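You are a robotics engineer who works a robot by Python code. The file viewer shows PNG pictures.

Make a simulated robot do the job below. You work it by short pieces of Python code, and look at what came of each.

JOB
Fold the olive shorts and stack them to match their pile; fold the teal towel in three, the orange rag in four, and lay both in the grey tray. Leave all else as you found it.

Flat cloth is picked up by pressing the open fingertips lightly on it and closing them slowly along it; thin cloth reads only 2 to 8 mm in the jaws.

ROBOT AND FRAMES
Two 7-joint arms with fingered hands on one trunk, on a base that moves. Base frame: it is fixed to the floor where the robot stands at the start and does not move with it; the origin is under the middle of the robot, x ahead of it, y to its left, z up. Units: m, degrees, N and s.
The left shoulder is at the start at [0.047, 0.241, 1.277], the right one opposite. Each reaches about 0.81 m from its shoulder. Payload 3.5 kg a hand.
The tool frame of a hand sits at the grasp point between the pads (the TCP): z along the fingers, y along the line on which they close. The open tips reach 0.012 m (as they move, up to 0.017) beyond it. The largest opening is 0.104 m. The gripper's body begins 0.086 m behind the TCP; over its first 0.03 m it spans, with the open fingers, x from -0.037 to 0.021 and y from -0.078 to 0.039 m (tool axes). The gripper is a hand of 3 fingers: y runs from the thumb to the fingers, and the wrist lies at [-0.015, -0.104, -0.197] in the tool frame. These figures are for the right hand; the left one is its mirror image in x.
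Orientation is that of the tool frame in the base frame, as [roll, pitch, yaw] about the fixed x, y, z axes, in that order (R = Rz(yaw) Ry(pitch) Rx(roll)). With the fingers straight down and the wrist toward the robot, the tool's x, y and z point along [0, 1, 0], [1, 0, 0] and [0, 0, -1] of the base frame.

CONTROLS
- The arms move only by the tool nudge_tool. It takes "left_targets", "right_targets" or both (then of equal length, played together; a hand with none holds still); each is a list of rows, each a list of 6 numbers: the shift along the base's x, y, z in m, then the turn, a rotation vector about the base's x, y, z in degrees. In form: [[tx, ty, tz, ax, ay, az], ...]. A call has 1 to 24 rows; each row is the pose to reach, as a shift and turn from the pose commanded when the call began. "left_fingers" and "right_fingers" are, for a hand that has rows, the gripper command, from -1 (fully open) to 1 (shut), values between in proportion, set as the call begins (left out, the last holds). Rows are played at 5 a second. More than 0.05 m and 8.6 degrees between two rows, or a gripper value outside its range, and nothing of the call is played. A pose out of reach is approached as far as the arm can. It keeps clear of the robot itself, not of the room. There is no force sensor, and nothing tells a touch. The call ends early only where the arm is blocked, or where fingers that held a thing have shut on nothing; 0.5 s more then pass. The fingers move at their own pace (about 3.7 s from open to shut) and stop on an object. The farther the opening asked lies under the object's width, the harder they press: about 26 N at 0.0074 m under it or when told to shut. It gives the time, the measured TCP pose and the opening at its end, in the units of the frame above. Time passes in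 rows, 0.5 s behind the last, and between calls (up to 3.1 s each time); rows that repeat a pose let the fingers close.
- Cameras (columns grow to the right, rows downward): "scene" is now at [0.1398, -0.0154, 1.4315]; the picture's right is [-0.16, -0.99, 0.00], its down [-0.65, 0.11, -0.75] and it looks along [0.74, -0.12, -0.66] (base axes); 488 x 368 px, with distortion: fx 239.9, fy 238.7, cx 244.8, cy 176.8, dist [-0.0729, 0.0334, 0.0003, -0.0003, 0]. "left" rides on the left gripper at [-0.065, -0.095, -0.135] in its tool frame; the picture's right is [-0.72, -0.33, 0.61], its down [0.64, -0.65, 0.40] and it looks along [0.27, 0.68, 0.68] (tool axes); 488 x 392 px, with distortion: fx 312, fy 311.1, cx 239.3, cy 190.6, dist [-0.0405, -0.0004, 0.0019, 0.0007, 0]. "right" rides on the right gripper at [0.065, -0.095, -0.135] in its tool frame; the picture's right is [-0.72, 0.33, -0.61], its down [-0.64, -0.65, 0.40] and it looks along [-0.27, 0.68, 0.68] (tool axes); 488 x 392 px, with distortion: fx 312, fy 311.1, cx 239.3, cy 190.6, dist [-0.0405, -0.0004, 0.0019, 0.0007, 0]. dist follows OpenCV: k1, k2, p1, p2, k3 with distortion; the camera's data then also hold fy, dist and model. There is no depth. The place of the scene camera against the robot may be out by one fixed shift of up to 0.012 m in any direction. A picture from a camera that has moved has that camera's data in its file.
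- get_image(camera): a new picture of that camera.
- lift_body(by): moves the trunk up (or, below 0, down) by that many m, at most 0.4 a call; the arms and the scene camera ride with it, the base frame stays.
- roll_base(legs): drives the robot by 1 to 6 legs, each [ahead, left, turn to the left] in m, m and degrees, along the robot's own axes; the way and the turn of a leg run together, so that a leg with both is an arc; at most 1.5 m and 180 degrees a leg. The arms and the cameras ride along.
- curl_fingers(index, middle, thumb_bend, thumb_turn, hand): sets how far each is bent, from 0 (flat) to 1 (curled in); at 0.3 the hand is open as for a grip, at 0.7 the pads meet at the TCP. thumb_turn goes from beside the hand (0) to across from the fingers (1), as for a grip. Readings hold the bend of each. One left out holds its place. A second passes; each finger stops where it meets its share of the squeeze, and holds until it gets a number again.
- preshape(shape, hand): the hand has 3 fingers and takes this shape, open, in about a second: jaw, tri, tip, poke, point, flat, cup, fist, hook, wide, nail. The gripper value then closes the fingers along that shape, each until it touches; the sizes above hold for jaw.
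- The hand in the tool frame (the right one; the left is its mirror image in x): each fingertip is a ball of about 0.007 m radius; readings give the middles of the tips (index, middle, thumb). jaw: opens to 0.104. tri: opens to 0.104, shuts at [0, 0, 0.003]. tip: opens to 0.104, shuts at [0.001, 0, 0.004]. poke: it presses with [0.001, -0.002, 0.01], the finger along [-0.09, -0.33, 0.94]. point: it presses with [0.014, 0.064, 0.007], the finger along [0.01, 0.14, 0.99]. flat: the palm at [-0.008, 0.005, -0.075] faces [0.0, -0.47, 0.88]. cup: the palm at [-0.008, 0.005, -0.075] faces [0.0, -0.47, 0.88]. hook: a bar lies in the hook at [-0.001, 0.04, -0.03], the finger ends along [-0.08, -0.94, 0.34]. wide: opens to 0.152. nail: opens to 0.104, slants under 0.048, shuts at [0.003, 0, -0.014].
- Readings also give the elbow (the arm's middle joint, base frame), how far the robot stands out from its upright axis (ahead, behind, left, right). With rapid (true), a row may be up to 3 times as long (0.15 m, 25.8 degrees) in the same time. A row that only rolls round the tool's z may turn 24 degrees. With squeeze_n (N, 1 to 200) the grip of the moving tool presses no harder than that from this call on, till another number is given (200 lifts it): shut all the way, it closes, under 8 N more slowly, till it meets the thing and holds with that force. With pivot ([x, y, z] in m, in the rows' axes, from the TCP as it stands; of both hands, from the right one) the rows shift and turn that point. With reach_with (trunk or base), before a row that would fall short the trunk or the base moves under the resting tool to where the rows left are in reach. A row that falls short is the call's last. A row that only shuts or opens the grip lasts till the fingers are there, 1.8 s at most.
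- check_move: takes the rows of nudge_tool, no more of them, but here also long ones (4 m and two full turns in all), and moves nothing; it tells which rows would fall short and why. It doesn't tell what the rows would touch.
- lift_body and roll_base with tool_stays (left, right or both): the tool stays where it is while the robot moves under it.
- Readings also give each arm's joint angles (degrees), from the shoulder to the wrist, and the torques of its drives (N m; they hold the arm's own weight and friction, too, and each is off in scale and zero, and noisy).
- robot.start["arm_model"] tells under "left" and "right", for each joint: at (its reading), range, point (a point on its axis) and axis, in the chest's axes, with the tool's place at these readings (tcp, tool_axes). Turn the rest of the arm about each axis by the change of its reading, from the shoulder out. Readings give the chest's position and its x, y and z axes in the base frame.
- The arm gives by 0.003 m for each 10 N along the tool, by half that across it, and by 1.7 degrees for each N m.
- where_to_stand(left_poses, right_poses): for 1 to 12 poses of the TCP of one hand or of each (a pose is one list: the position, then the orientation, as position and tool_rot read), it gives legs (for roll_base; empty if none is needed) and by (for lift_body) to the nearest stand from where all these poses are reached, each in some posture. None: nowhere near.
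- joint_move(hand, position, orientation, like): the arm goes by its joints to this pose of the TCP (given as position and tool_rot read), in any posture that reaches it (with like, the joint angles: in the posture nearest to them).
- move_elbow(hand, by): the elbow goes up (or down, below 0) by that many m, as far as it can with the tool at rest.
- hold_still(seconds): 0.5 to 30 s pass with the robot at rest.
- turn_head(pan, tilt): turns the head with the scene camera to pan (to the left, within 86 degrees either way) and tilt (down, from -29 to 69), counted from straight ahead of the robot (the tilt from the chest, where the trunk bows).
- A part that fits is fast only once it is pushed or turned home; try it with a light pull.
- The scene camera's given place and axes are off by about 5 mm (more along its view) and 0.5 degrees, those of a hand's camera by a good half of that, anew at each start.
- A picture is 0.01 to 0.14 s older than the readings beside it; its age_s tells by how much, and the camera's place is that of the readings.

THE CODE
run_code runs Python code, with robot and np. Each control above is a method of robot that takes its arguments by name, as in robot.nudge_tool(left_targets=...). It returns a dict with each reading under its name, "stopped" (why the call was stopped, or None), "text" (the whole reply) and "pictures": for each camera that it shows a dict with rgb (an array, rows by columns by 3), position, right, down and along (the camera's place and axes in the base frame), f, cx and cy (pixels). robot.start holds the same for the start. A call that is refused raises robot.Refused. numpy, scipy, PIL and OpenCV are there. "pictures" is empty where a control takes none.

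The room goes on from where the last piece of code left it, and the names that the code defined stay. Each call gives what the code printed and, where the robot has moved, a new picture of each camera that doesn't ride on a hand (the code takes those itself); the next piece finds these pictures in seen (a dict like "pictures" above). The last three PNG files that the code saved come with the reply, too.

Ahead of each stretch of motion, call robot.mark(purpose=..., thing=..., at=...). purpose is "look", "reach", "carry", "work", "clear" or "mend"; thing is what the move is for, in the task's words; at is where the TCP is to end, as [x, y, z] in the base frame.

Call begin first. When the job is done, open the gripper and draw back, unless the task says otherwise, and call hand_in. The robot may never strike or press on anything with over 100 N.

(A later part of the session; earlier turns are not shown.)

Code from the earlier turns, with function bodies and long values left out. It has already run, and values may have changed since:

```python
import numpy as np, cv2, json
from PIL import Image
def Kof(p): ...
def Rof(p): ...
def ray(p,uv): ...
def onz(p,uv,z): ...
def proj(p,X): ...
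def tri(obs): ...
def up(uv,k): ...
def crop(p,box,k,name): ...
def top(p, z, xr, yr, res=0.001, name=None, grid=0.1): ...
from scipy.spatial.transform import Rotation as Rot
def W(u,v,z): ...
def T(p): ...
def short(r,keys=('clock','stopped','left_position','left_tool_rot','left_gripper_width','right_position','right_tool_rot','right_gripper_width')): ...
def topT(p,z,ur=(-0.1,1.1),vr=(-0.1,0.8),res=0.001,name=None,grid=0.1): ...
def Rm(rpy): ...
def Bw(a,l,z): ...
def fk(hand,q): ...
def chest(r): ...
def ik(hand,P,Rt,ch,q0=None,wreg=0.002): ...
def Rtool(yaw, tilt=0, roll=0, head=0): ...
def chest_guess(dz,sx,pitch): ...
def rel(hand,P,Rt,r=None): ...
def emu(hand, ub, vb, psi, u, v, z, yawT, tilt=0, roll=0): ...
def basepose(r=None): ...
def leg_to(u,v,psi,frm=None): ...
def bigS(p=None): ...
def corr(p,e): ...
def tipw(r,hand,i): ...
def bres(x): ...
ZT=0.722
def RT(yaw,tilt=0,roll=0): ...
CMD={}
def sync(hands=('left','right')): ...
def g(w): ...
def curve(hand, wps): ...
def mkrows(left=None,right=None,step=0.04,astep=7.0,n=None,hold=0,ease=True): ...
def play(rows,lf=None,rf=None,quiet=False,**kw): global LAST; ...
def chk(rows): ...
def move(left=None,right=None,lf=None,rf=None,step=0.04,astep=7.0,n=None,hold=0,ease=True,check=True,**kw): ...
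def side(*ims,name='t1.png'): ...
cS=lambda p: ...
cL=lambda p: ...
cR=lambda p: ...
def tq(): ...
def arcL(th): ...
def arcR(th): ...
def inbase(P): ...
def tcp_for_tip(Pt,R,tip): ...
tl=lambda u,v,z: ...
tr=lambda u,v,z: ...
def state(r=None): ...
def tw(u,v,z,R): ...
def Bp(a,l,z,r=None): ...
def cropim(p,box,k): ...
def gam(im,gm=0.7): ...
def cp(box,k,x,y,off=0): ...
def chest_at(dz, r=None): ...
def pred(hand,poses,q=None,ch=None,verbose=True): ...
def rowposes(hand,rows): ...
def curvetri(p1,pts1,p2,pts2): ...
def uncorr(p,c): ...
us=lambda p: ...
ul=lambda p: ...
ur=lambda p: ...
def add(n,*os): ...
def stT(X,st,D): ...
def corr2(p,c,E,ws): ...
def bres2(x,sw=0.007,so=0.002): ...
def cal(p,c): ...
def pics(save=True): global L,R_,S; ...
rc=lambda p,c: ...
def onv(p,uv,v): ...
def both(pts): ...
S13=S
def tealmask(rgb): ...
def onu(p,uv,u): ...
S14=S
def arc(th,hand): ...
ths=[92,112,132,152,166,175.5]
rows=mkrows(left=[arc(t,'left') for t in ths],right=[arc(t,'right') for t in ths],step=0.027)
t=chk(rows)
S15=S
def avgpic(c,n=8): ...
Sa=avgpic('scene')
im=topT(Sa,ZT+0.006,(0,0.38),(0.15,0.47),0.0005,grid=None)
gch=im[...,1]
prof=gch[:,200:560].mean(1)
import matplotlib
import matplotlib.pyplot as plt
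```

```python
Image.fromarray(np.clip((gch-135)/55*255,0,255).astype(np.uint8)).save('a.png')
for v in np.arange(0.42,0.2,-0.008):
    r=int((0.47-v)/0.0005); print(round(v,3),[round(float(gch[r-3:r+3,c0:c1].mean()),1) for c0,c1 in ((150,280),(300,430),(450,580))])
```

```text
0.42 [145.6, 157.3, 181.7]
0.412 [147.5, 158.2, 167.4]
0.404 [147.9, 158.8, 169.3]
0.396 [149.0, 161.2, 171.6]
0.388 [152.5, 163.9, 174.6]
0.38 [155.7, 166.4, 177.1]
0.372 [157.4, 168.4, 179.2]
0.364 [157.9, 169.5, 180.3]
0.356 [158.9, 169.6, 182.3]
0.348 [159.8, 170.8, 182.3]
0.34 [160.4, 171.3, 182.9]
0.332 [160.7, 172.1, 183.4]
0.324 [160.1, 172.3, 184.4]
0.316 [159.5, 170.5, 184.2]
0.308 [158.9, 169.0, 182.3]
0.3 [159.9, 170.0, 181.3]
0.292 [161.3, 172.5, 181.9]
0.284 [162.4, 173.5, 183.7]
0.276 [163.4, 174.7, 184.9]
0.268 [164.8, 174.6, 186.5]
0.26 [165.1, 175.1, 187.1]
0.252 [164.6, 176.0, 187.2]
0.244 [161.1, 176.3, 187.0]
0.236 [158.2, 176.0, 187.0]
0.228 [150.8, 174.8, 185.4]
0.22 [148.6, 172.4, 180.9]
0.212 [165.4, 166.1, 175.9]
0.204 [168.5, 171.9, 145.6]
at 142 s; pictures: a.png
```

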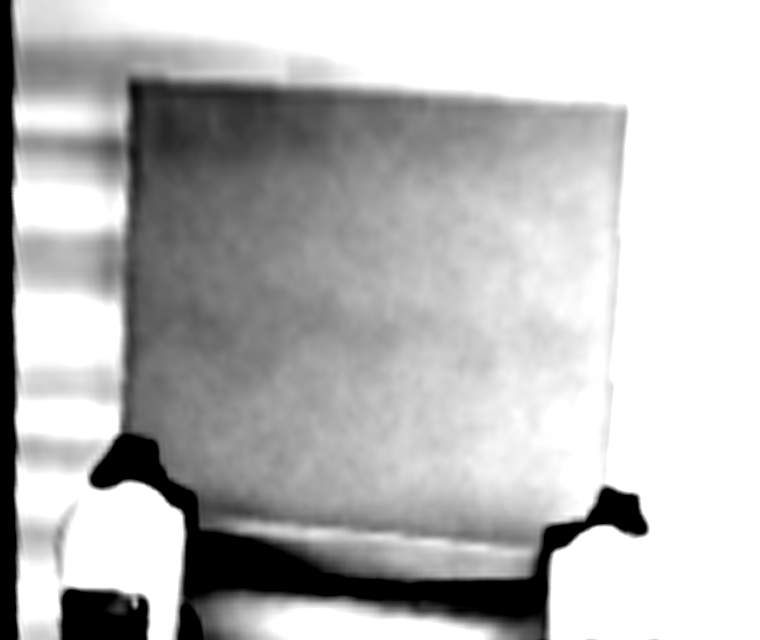

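```python
def edges_rows(p,rows_,cx):
    m=tealmask(p['rgb']); out=[]
    a=p['rgb'].astype(float); ch=a[...,0]-a[...,1]*0.8   # teal is negative
    for r in rows_:
        row=ch[r]; res=[]
        for d in (-1,1):
            c=cx
            while row[c]<-5: c+=d
            lo,hi=row[c-3*d],row[c+2*d]; th=(lo+hi)/2
            c=c-3*d
            while row[c+d]<th: c+=d
            res.append(c+d*(th-row[c])/(row[c+d]-row[c]))
        out.append((r,res[0],res[1]))
    return out
for p,rr,tcp in ((S13,range(200,110,-8),(0.454,0.9875)),(S14,range(182,105,-7),(0.528,0.9855))):
    pts=[]
    for r,a,b in edges_rows(p,rr,250):
        o,d1=ray(p,(a,r)); _,d2=ray(p,(b,r)); al=np.array(p['along']); e1,e2=d1/(d1@al),d2/(d2@al)
        s=0.247/np.linalg.norm(e1-e2); pts.append(T(o+s*(e1+e2)/2))
    pts=np.array(pts); print(pts[:,1:].round(3).tolist())
    F=np.array([0.255,ZT]) if p is S13 else np.array([0.317,ZT])
    c=np.vstack([F,pts[1::2,1:],[tcp[0]+0.002,tcp[1]-0.004]]); print('len to pinch',np.linalg.norm(np.diff(c,axis=0),axis=1).sum())
print('fold corners',tri([(S15,(212.3,156.3)),(R_,up((80,103),2))]),)
for n,p,uv in (('L touch',L,(488,650)),('R touch',R_,(436,633))): print(n,T(onz(p,up(uv,2),ZT+0.002)).round(3))
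```

```text
[[0.268, 0.723], [0.297, 0.721], [0.328, 0.719], [0.359, 0.719], [0.385, 0.727], [0.407, 0.74], [0.42, 0.765], [0.436, 0.785], [0.442, 0.814], [0.45, 0.84], [0.45, 0.872], [0.451, 0.9]]
len to pinch 0.4106422013696054
[[0.334, 0.722], [0.361, 0.722], [0.392, 0.717], [0.419, 0.72], [0.444, 0.727], [0.464, 0.74], [0.479, 0.759], [0.491, 0.779], [0.505, 0.797], [0.514, 0.819], [0.521, 0.842]]
len to pinch 0.40815371780125387
fold corners (array([ 0.63962458, -0.45266164,  0.7408011 ]), [0.0027, 0.0027])
L touch [0.059 0.197 0.724]
R touch [0.301 0.173 0.724]
at 142 s; pictures: none, as the robot has not moved
```

```python
def seq(*segs):
    # join several mkrows-like segments into one call
    keep=dict(CMD); base={h:CMD[h] for h in CMD}; out={}
    for kw in segs:
        rows=mkrows(**kw)
        for h in rows:
            ps=rowposes(h,rows); out.setdefault(h,[])
            out[h]+=[list(map(float,np.r_[P-base[h][0],Rot.from_matrix(R@base[h][1].T).as_rotvec(degrees=True)])) for P,R in ps]
        for h in rows: CMD[h]=rowposes(h,rows)[-1]
    CMD.update(keep); return out
def tw2(dv,z,t): return dict(left=[(W(0.0885+0.049*dv,0.1985+dv,z),RT(87.5,t))],right=[(W(0.2795+0.049*dv,0.1795+dv,z),RT(87.5,t))])
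rows=seq(dict(**tw2(-0.024,0.7495,42),n=3),dict(**tw2(-0.03,0.752,40),n=3),dict(**tw2(-0.06,0.755,32),n=3),dict(**tw2(-0.055,0.80,20),n=3))
t=chk(rows)
```

```text
12 rows: every row is in reach
left fingertips at the last pose, as now bent (base frame): [[0.724, -0.715, 0.799], [0.708, -0.717, 0.799], [0.72, -0.727, 0.795]]
right fingertips at the last pose, as now bent (base frame): [[0.902, -0.692, 0.799], [0.919, -0.692, 0.798], [0.908, -0.704, 0.795]]
at 145 s; pictures: scene
```

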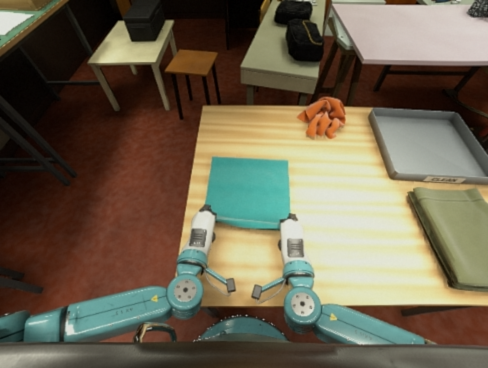

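```python
move(**tw2(-0.024,0.7495,42),n=3)
robot.mark(purpose='clear',thing='teal towel',at=list(W(0.28,0.14,0.83)))
rows=seq(dict(**tw2(-0.028,0.752,40),n=3),dict(**tw2(-0.06,0.755,32),n=3),dict(left=[(W(0.08,0.145,0.80),RT(87.5,18)),(W(0.07,0.17,0.84),RT(87.5,5))],right=[(W(0.283,0.127,0.80),RT(87.5,18)),(W(0.30,0.155,0.84),RT(87.5,5))],n=5))
if 'fall short' not in chk(rows): play(rows,lf=g(0.05),rf=g(0.05))
pics(); S16=S
im=topT(S,ZT+0.004,(0,0.45),(0.05,0.5),0.0006,name='t1.png',grid=0.05);
```

```text
t 149.1 stopped None
left T [0.0875 0.1734 0.7523] err [ 0.4 -1.   2.8] rot [137.8, -0.3, -170.0] w 0.0 q [15.2, 28.2, -76.8, 99.6, -69.6, -69.2, 102.7]
right T [0.279  0.1548 0.7519] err [ 0.8 -0.5  2.4] rot [137.6, -0.1, -170.5] w 0.0 q [4.8, 26.3, -67.4, 100.8, -76.2, -69.2, 101.7]
elbows [-0.182 -0.117  0.931] [ 0.526 -0.157  0.924]
11 rows: every row is in reach
left fingertips at the last pose, as now bent (base frame): [[0.703, -0.693, 0.839], [0.687, -0.696, 0.839], [0.699, -0.706, 0.837]]
right fingertips at the last pose, as now bent (base frame): [[0.918, -0.659, 0.838], [0.936, -0.659, 0.837], [0.924, -0.671, 0.837]]
t 152.5 stopped None
left T [0.0703 0.1686 0.8424] err [ 0.6 -1.3  2.4] rot [174.5, -0.1, -170.2] w 0.0497 q [27.7, 31.3, -59.7, 130.2, -3.8, -91.1, 61.9]
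right T [0.3011 0.1546 0.8416] err [ 1.1 -0.2  1.6] rot [174.7, 0.1, -170.4] w 0.0497 q [14.3, 27.7, -48.3, 133.9, -11.4, -93.0, 55.2]
elbows [-0.201 -0.055  0.959] [ 0.537 -0.102  0.935]
at 153 s; pictures: scene, h.png, t1.png
```

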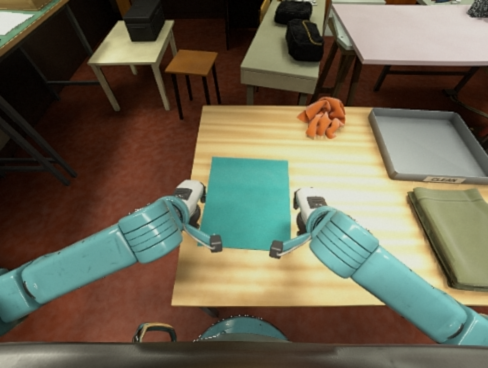

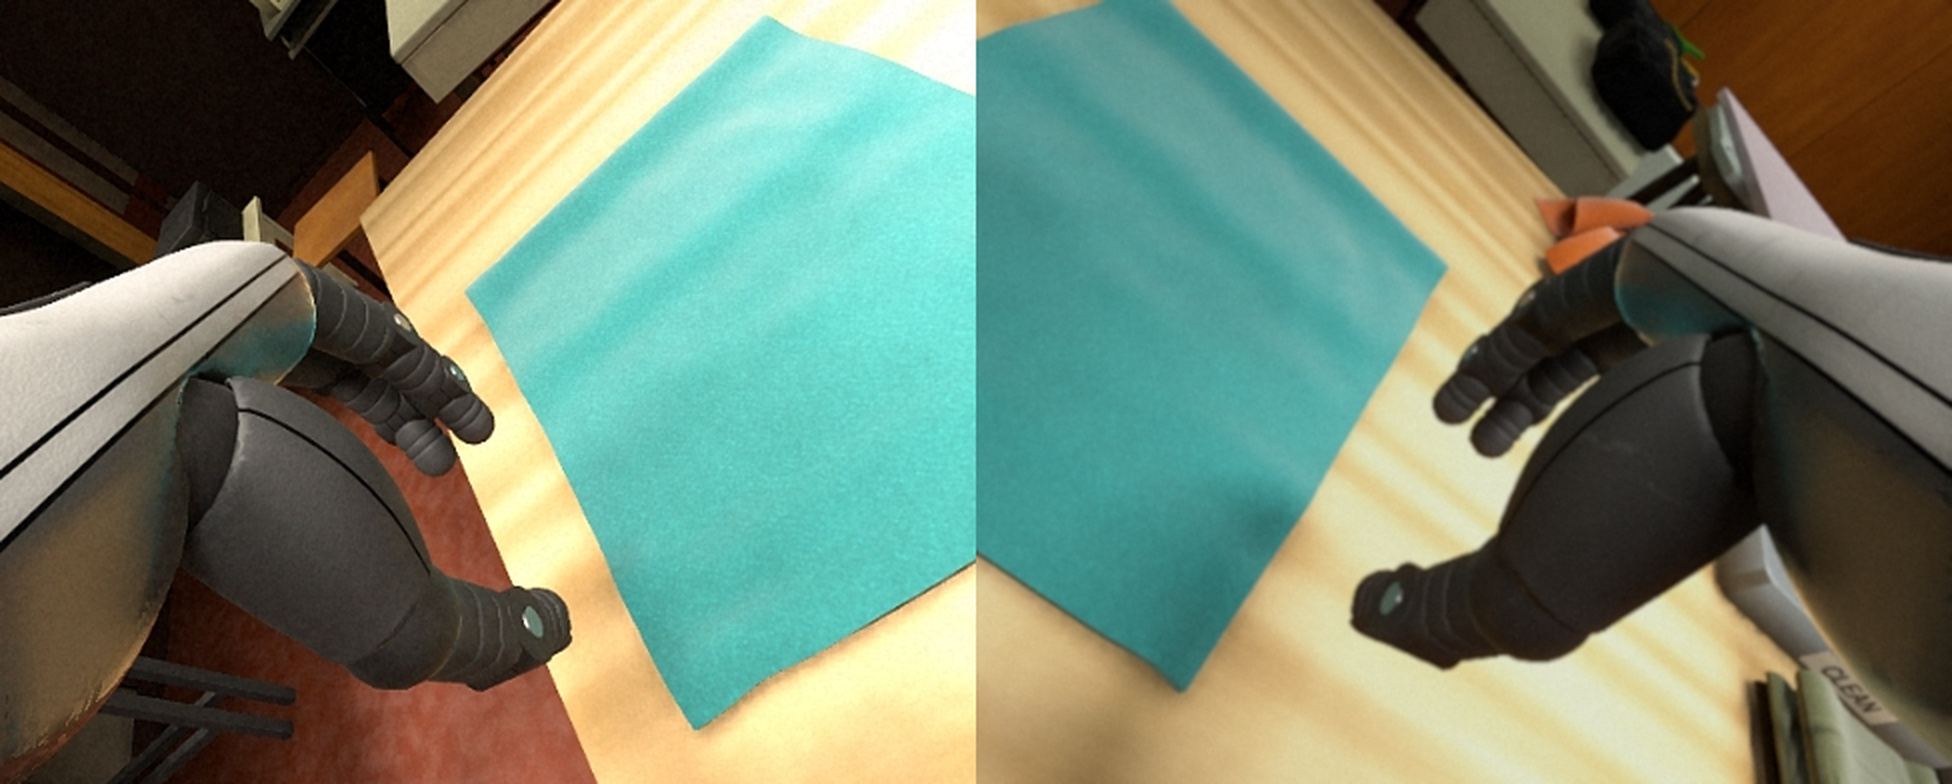

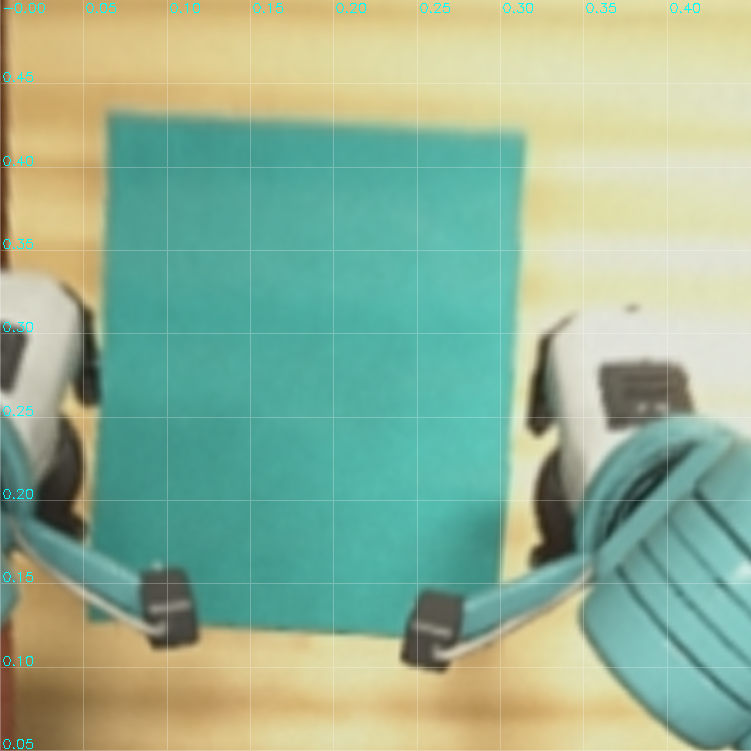

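```python
L16,R16=L,R_
def stretch(im,lo,hi): return np.clip((im.astype(float)-lo)/(hi-lo)*255,0,255).astype(np.uint8)
a=topT(L16,ZT+0.006,(0.02,0.34),(0.08,0.47),0.0005,grid=0.05); b=topT(R16,ZT+0.006,(0.02,0.34),(0.08,0.47),0.0005,grid=0.05)
side(stretch(a[...,0],50,140),stretch(b[...,0],35,110),name='a.png')
for n,o in [('KL',[(L16,up((465,291),2)),(S16,(212.3,156.3))]),('KR',[(L16,up((767,15),2)),(R16,up((472,267),2))]),('HL',[(L16,up((696,729),2)),(S16,(200.5,245.5))])]:
    X,e=tri(o); print(n,T(X).round(4),e)
print(T(onz(L16,up((696,729),2),ZT+0.002)),T(onz(R16,up((208,692),2),ZT+0.002)))
```

```text
KL [0.0668 0.4235 0.7369] [0.001, 0.001]
KR [0.3114 0.404  0.7412] [0.0005, 0.0005]
HL [0.0709 0.113  0.7732] [0.0013, 0.0013]
[0.05413841 0.12819764 0.724     ] [0.2956413  0.11463726 0.724     ]
at 153 s; pictures: a.png
```

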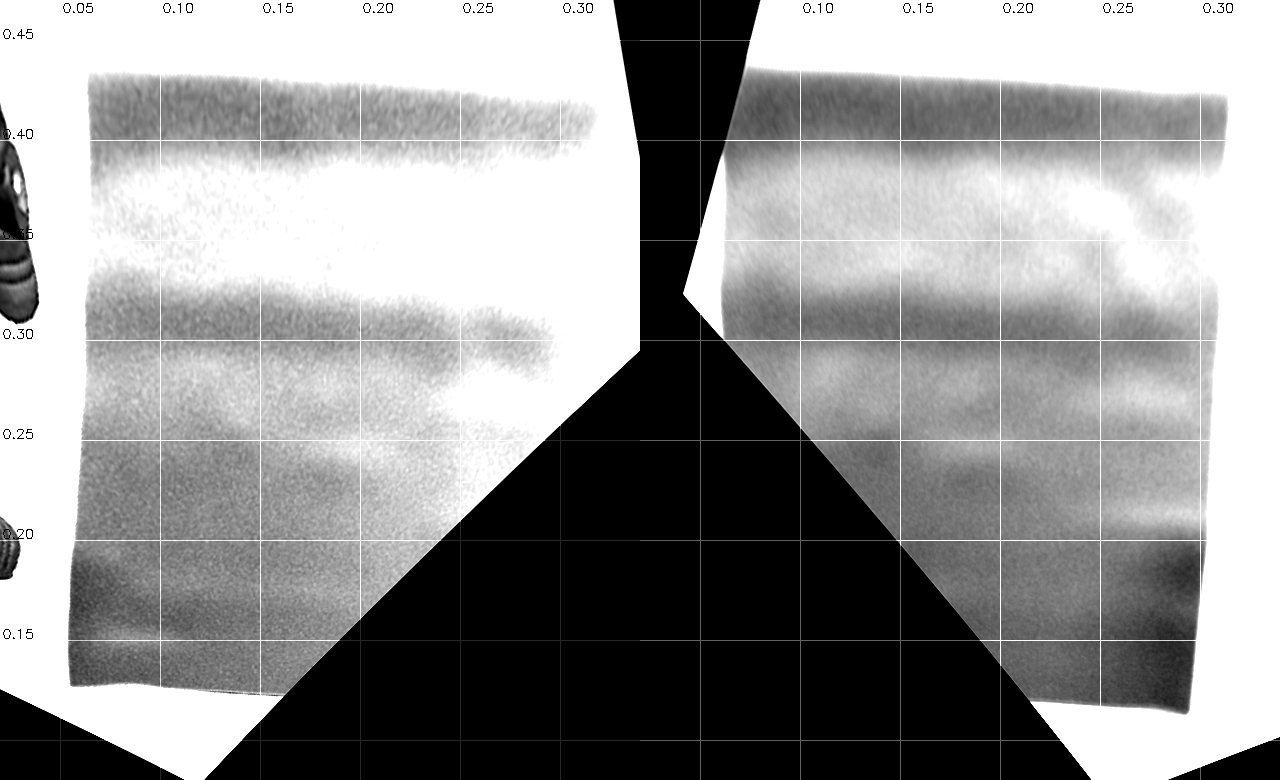

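```python
sync()
GL=(0.081,0.157);GR=(0.273,0.1455); Rv=RT(87,0)
robot.mark(purpose='mend',thing='teal towel: move the first fold to a full third',at=list(W(*GR,0.733)))
move(left=[(W(*GL,0.76),Rv),(W(*GL,0.7315),Rv)],right=[(W(*GR,0.76),Rv),(W(*GR,0.731),Rv)],lf=g(0.03),rf=g(0.03),step=0.022); tq(); pics();
```

```text
t 154.4 stopped None
left T [0.0814 0.1575 0.7343] err [0.3 0.6 2.8] rot [179.9, -0.1, -170.8] w 0.0314 q [23.1, 28.6, -63.9, 112.1, -6.6, -75.9, 65.6]
right T [0.273  0.1455 0.7336] err [ 0.  -0.   2.6] rot [179.9, 0.2, -171.0] w 0.0314 q [11.4, 22.9, -53.0, 113.7, -15.2, -79.1, 61.5]
elbows [-0.187 -0.074  0.944] [ 0.512 -0.118  0.922]
left [[-0.0064, 0.0206, 0.0037], [0.011, 0.0218, 0.0029], [0.0006, -0.0223, 0.0031]] [0.6, 0.6, 0.58, 1.0] [4.48, 1.43, 1.85, 2.7, -0.07, 0.18, -0.02]
right [[0.0054, 0.0206, 0.004], [-0.0114, 0.0221, 0.0026], [0.0003, -0.0225, 0.0028]] [0.59, 0.59, 0.58, 1.0] [2.46, -0.14, 1.33, 3.47, 0.25, 0.11, 0.01]
at 154 s; pictures: scene, h.png
```

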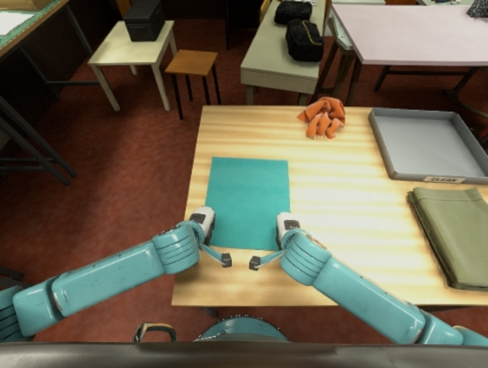

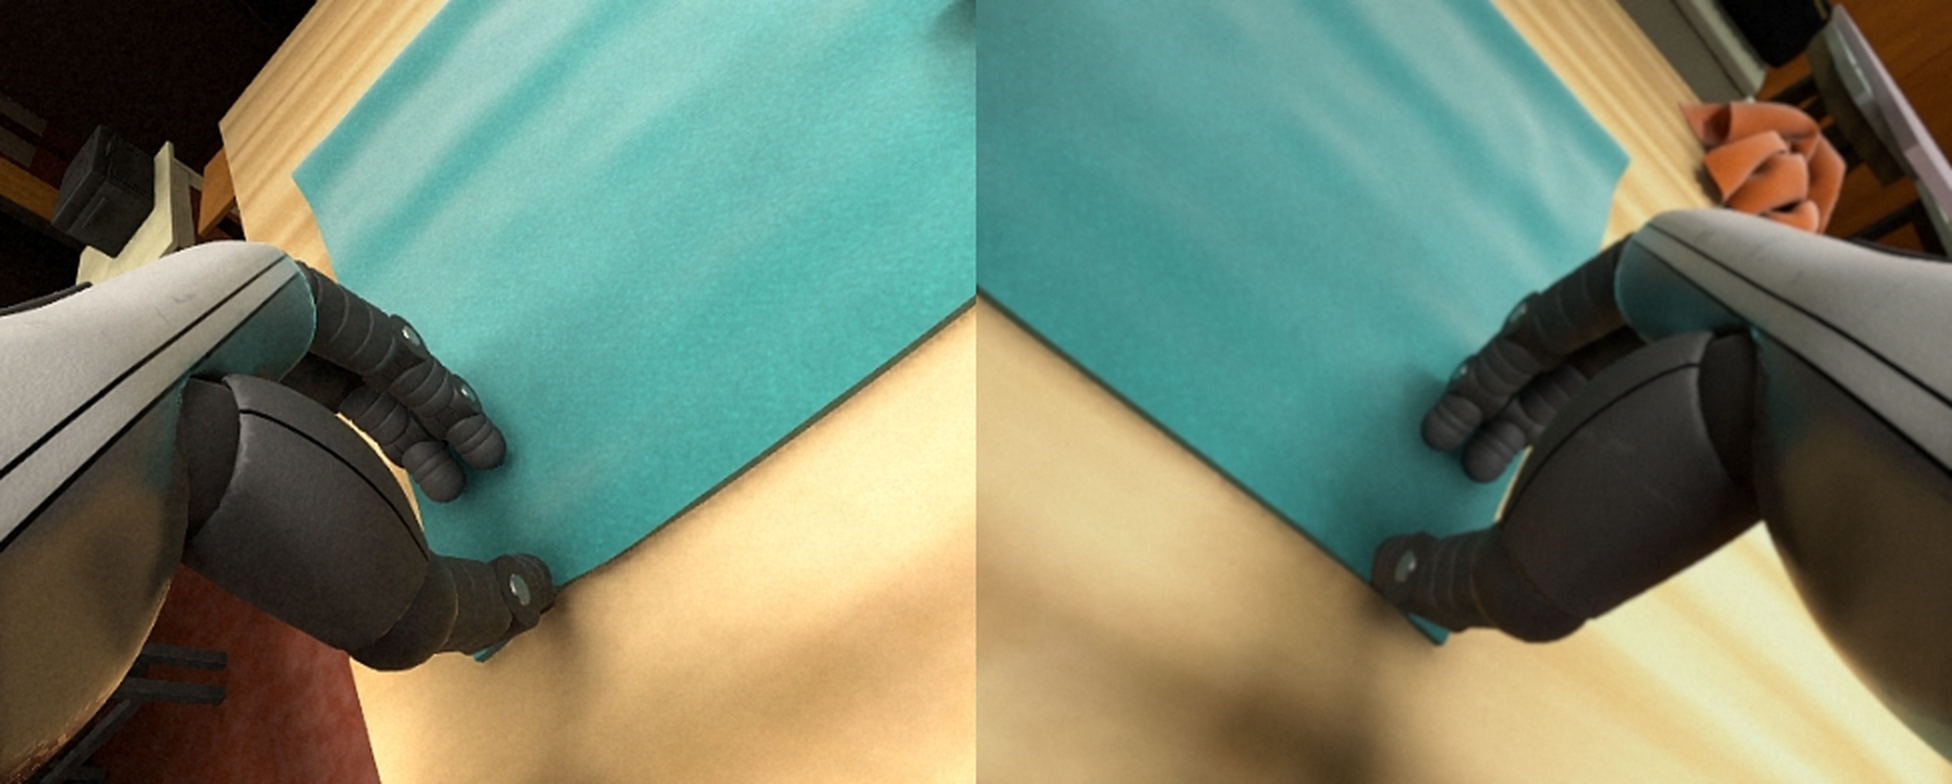

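```python
move(left=[(W(GL[0],GL[1]+0.011,0.7315),Rv)],right=[(W(GR[0],GR[1]+0.011,0.731),Rv)],n=5,ease=False,hold=2,lf=1,rf=1,quiet=True)
def tp(pts):  # (v of the right hand, z, tilt)
    return dict(left=[(W(0.0815+0.049*(v-0.156),v+0.0115,z),RT(87,t)) for v,z,t in pts],right=[(W(0.2735+0.049*(v-0.156),v,z),RT(87,t)) for v,z,t in pts])
move(**tp([(0.175,0.79,4),(0.245,0.87,10),(0.33,0.935,15),(0.42,0.962,20),(0.49,0.955,20)]),step=0.028)
pics(); S17=S
im=topT(S,ZT,(0,0.45),(0.2,0.6),0.0006,name='t1.png',grid=0.05);
```

```text
t 160.7 stopped None
left T [0.0975 0.5014 0.9549] err [-0.4 -0.2 -0.1] rot [160.1, -0.1, -170.8] w 0.0 q [65.9, 6.5, -49.1, 61.6, 9.2, -56.1, 42.2]
right T [0.29   0.4893 0.9548] err [ 0.3 -0.7 -0.2] rot [160.0, 0.2, -170.7] w 0.0 q [58.5, 8.2, -38.8, 71.0, 0.6, -63.4, 40.9]
elbows [-0.08   0.106  1.067] [0.439 0.092 1.037]
at 161 s; pictures: scene, h.png, t1.png
```

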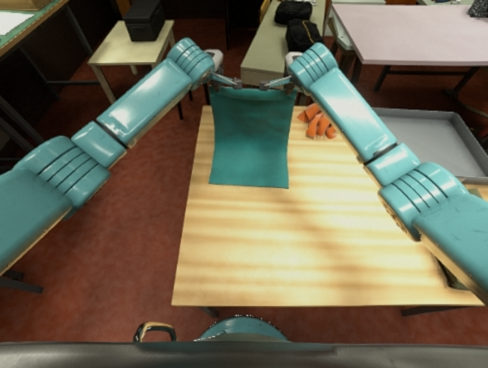

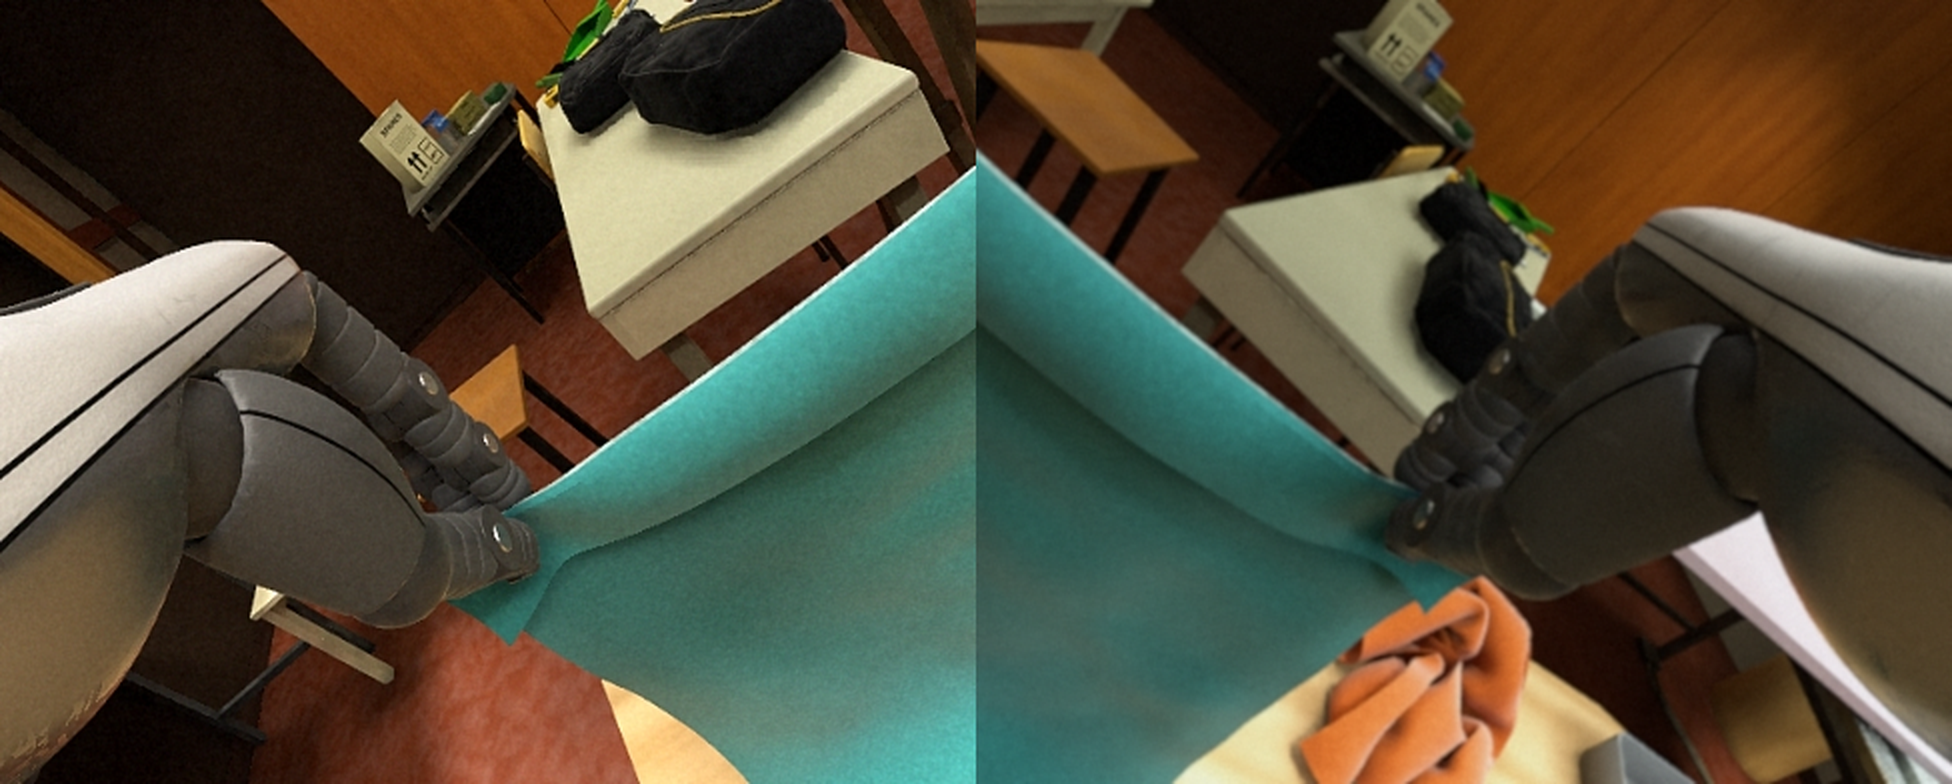

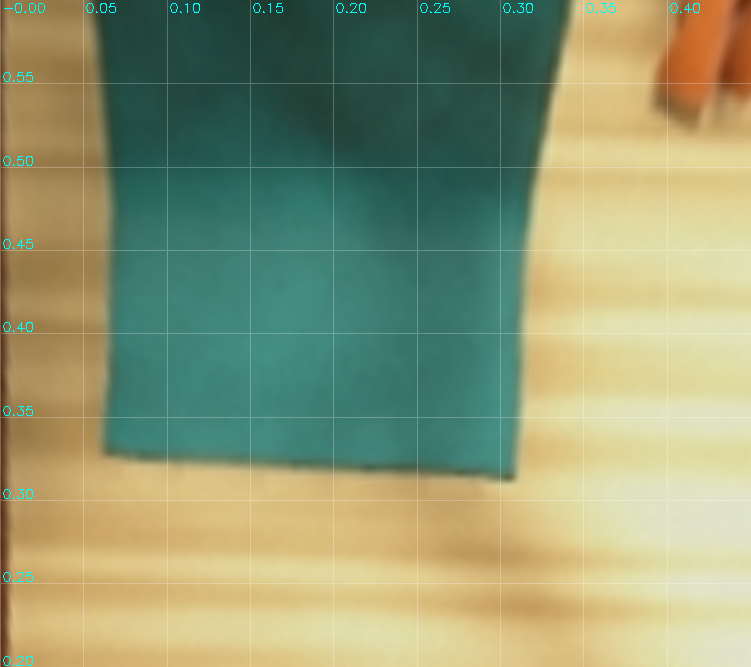

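```python
robot.mark(purpose='work',thing='teal towel: fold over the first third',at=list(W(0.276,0.205,0.753)))
def tp(pts): return dict(left=[(W(0.0815+0.052*(v-0.156),v+0.0135,z),RT(87,t)) for v,z,t in pts],right=[(W(0.2735+0.052*(v-0.156),v,z),RT(87,t)) for v,z,t in pts])
move(**tp([(0.42,0.952,21),(0.345,0.924,24),(0.28,0.863,28),(0.228,0.80,33),(0.203,0.753,38)]),step=0.026)
pics(); S18=S
im=topT(S,ZT+0.012,(0,0.45),(0.1,0.55),0.0006,name='t1.png',grid=0.05);
```

```text
t 164.9 stopped None
left T [0.0844 0.2161 0.7533] err [ 0.5 -0.3  0.3] rot [142.1, -0.2, -170.8] w 0.0 q [15.0, 26.5, -66.5, 98.9, -61.5, -58.9, 95.0]
right T [0.2757 0.2018 0.7531] err [-0.  -1.2  0.1] rot [142.1, 0.2, -171.0] w 0.0 q [6.2, 22.2, -58.3, 99.9, -67.0, -61.0, 92.4]
elbows [-0.176 -0.112  0.93 ] [ 0.508 -0.146  0.918]
at 165 s; pictures: scene, h.png, t1.png
```

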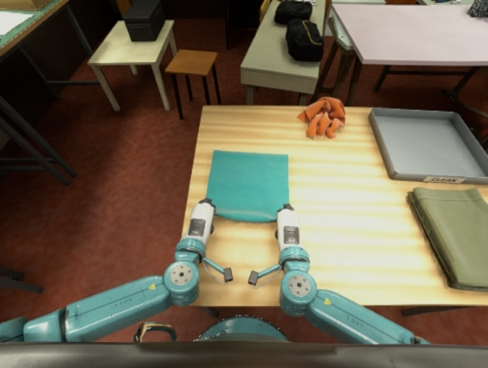

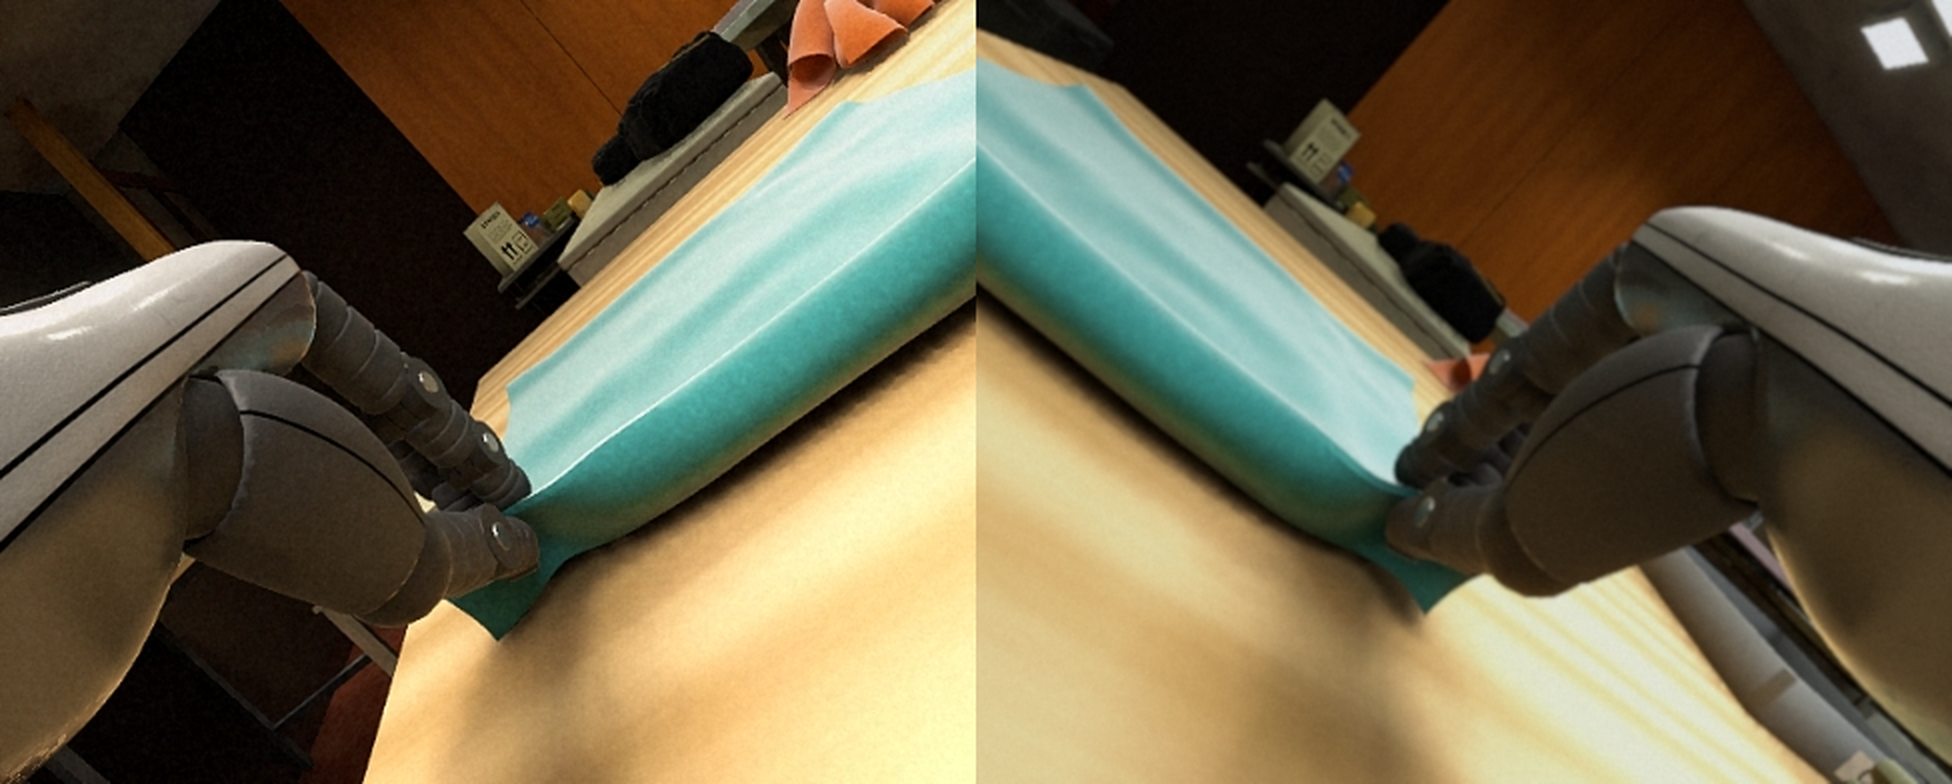

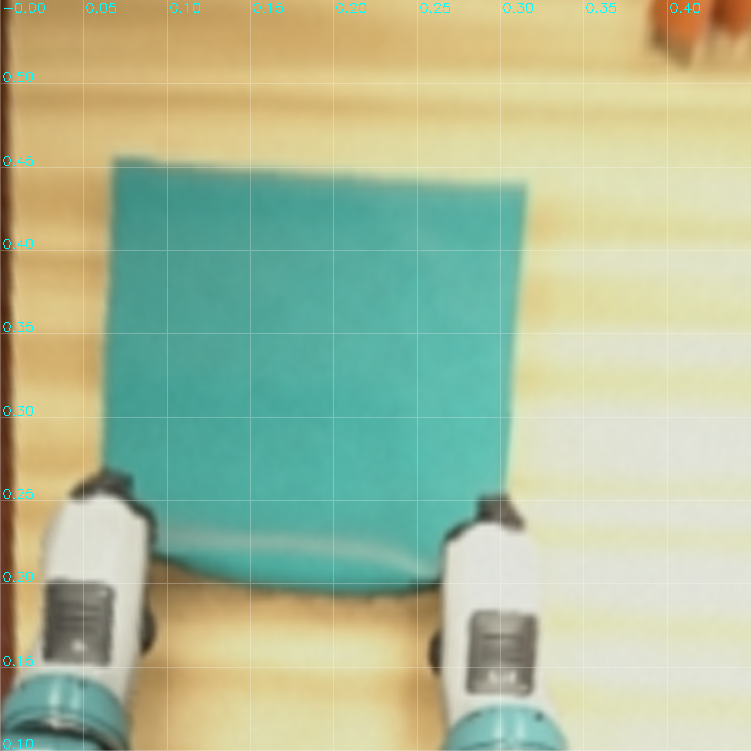

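```python
robot.mark(purpose='clear',thing='teal towel',at=list(W(0.28,0.19,0.83)))
rows=seq(dict(**tp([(0.193,0.756,36)]),n=4,ease=False),dict(**tp([(0.165,0.762,30)]),n=3),dict(left=[(W(0.08,0.18,0.80),RT(87,17)),(W(0.072,0.21,0.84),RT(87,5))],right=[(W(0.277,0.165,0.80),RT(87,17)),(W(0.295,0.195,0.84),RT(87,5))],n=5))
if 'fall short' not in chk(rows): play(rows,lf=g(0.06),rf=g(0.06))
pics(); S19,L19,R19=S,L,R_
a=topT(L,ZT+0.006,(0.02,0.34),(0.1,0.49),0.0005,grid=0.05); b=topT(R_,ZT+0.006,(0.02,0.34),(0.1,0.49),0.0005,grid=0.05)
side(stretch(a[...,0],50,170),stretch(b[...,0],35,130),name='a.png')
```

```text
12 rows: every row is in reach
left fingertips at the last pose, as now bent (base frame): [[0.695, -0.65, 0.836], [0.682, -0.654, 0.837], [0.691, -0.666, 0.836]]
right fingertips at the last pose, as now bent (base frame): [[0.903, -0.619, 0.836], [0.919, -0.619, 0.837], [0.912, -0.634, 0.837]]
t 167.9 stopped None
left T [0.0715 0.2095 0.8401] err [-0.4 -0.6  0.1] rot [175.3, -0.2, -171.1] w 0.0605 q [28.8, 27.5, -53.1, 122.7, 0.5, -87.1, 54.8]
right T [0.2951 0.1944 0.8403] err [ 0.2 -0.5  0.3] rot [175.0, 0.1, -170.8] w 0.0602 q [16.9, 22.0, -42.9, 126.7, -9.2, -90.8, 49.4]
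elbows [-0.184 -0.044  0.955] [ 0.511 -0.087  0.927]
at 168 s; pictures: scene, h.png, a.png
```

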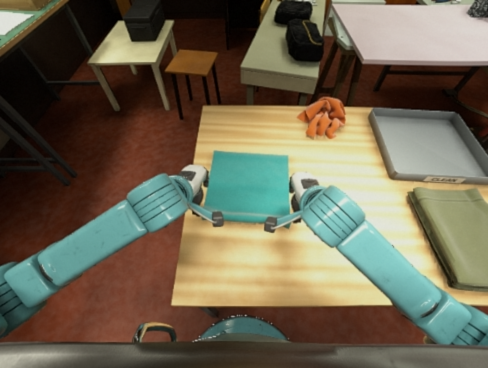

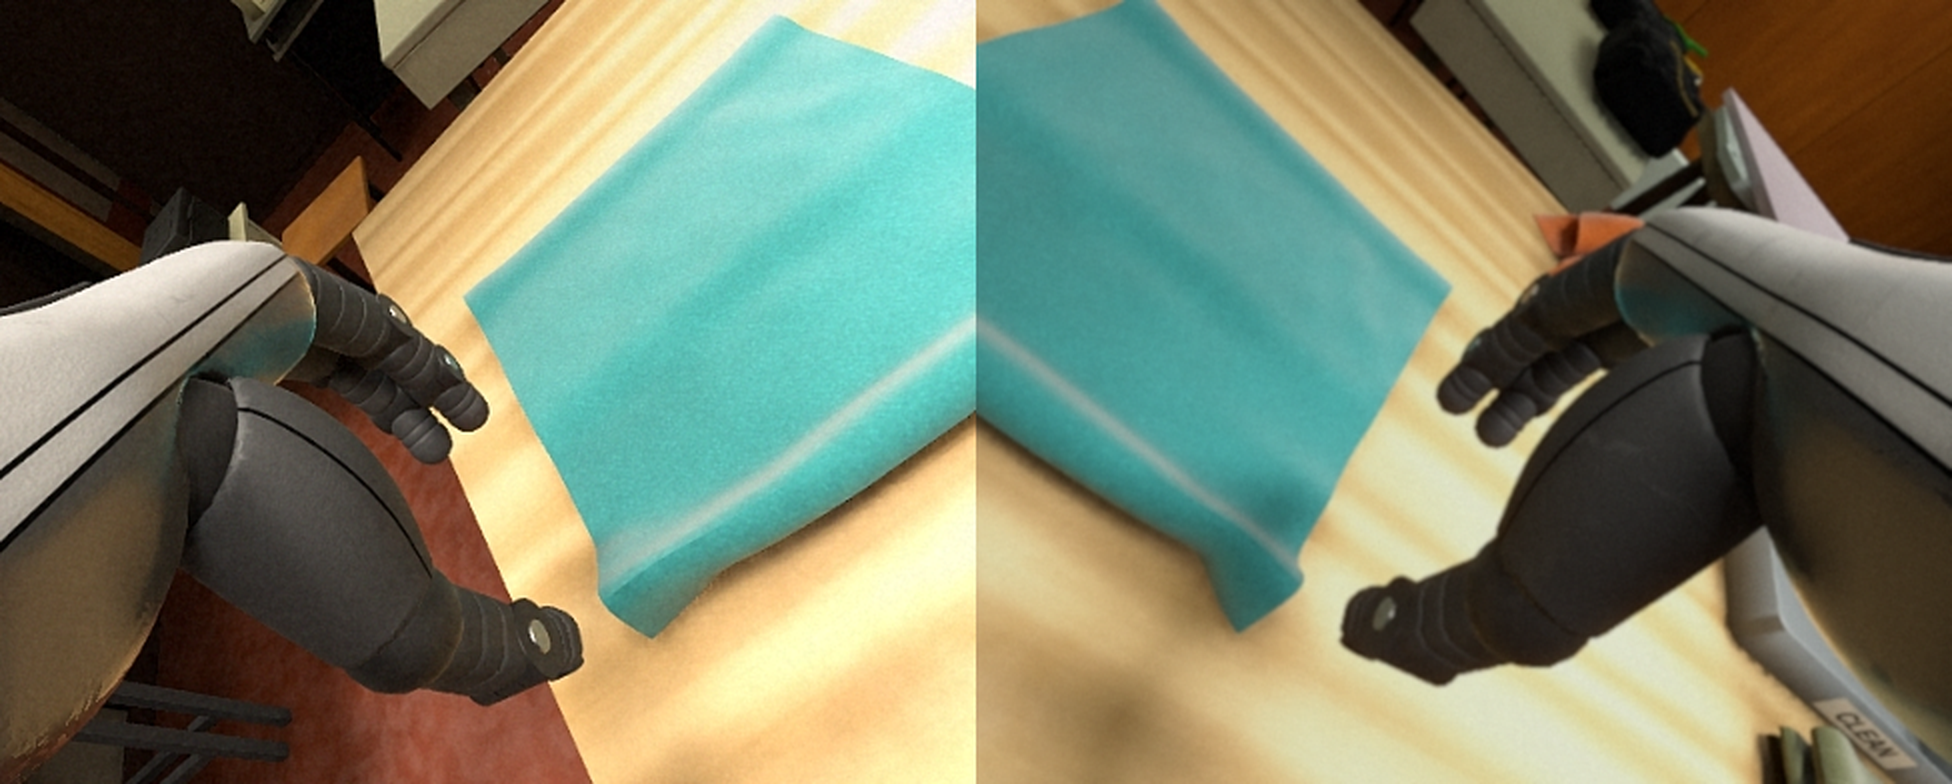

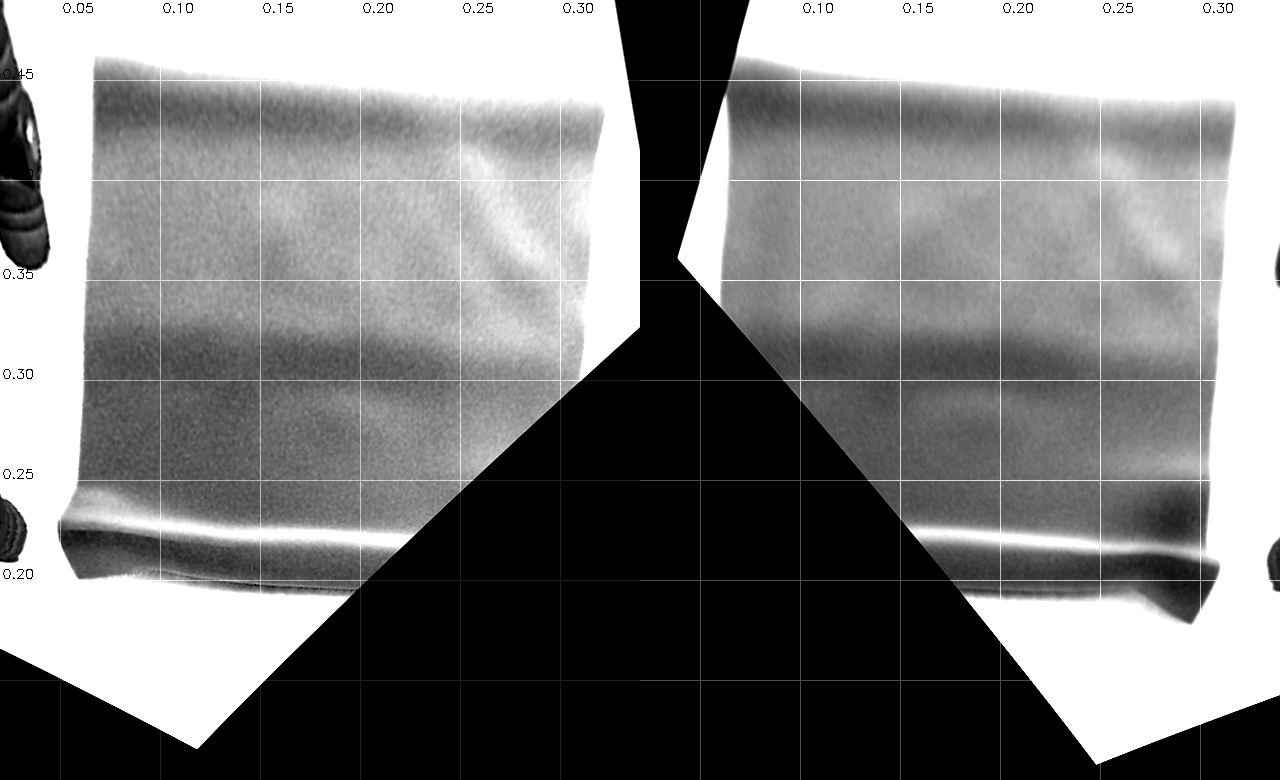

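```python
PL=(0.091,0.3155); PR=(0.279,0.303); Rv=RT(86.5,0)
robot.mark(purpose='reach',thing='teal towel: the second fold line',at=list(W(*PR,0.734)))
move(left=[(W(0.088,0.30,0.785),Rv),(W(*PL,0.755),Rv),(W(*PL,0.7325),Rv)],right=[(W(0.281,0.288,0.785),Rv),(W(*PR,0.755),Rv),(W(*PR,0.732),Rv)],lf=g(0.052),rf=g(0.052),step=0.024); tq()
```

```text
t 170.1 stopped None
left T [0.0909 0.3169 0.7368] err [-0.4  1.4  4.3] rot [179.6, -0.2, -171.5] w 0.0509 q [38.4, 14.2, -53.5, 79.3, 5.5, -62.4, 48.9]
right T [0.2789 0.3036 0.7359] err [-0.3  0.6  3.9] rot [179.4, -0.1, -171.3] w 0.0505 q [29.1, 11.8, -41.8, 84.9, -3.8, -67.2, 47.9]
elbows [-0.118  0.007  0.962] [ 0.459 -0.024  0.938]
left [[-0.0057, 0.0319, 0.0041], [0.0108, 0.0323, 0.0031], [-0.0003, -0.0346, 0.0031]] [0.51, 0.51, 0.51, 1.0] [7.46, -1.19, 1.6, 2.03, 0.14, 0.11, 0.03]
right [[0.0058, 0.0321, 0.0042], [-0.0109, 0.032, 0.0023], [-0.0002, -0.0342, 0.0032]] [0.51, 0.51, 0.52, 1.0] [5.11, -0.46, 1.61, 3.5, 0.19, 0.11, 0.06]
at 170 s; pictures: scene
```

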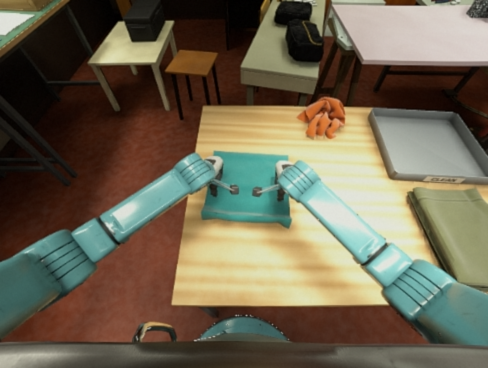

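```python
Rv2=RT(86.5,2.5)
move(left=[(W(*PL,0.732),Rv2)],right=[(W(*PR,0.7315),Rv2)],n=1,quiet=True)
move(left=[(W(*PL,0.7318),RT(86.5,1))],right=[(W(*PR,0.7313),RT(86.5,1))],n=9,ease=False,hold=1,lf=1,rf=1); tq(); pics(); side(cropim(S,(185,135,315,245),8),name='a.png')
```

```text
t 173.2 stopped None
left T [0.0915 0.3176 0.7368] err [0.  2.2 5. ] rot [178.5, 0.1, -171.7] w 0.0037 q [37.9, 14.5, -53.5, 79.8, 4.6, -61.3, 49.3]
right T [0.278  0.3048 0.7371] err [-1.4  1.6  5.8] rot [178.1, 0.1, -171.0] w 0.0005 q [28.7, 11.9, -42.0, 85.4, -5.1, -66.6, 48.3]
elbows [-0.119  0.005  0.96 ] [ 0.458 -0.026  0.937]
left [[-0.006, 0.0062, 0.0039], [0.0109, 0.0072, 0.003], [0.0003, -0.0095, 0.0035]] [0.7, 0.7, 0.68, 1.0] [6.25, 0.25, 1.49, 1.27, 0.14, -0.42, -0.14]
right [[0.0055, 0.0101, 0.0046], [-0.0113, 0.0079, 0.0046], [0.0006, -0.0141, 0.0041]] [0.66, 0.68, 0.69, 1.0] [3.67, -0.02, 0.83, 1.73, 0.57, -0.57, -0.04]
at 173 s; pictures: scene, h.png, a.png
```

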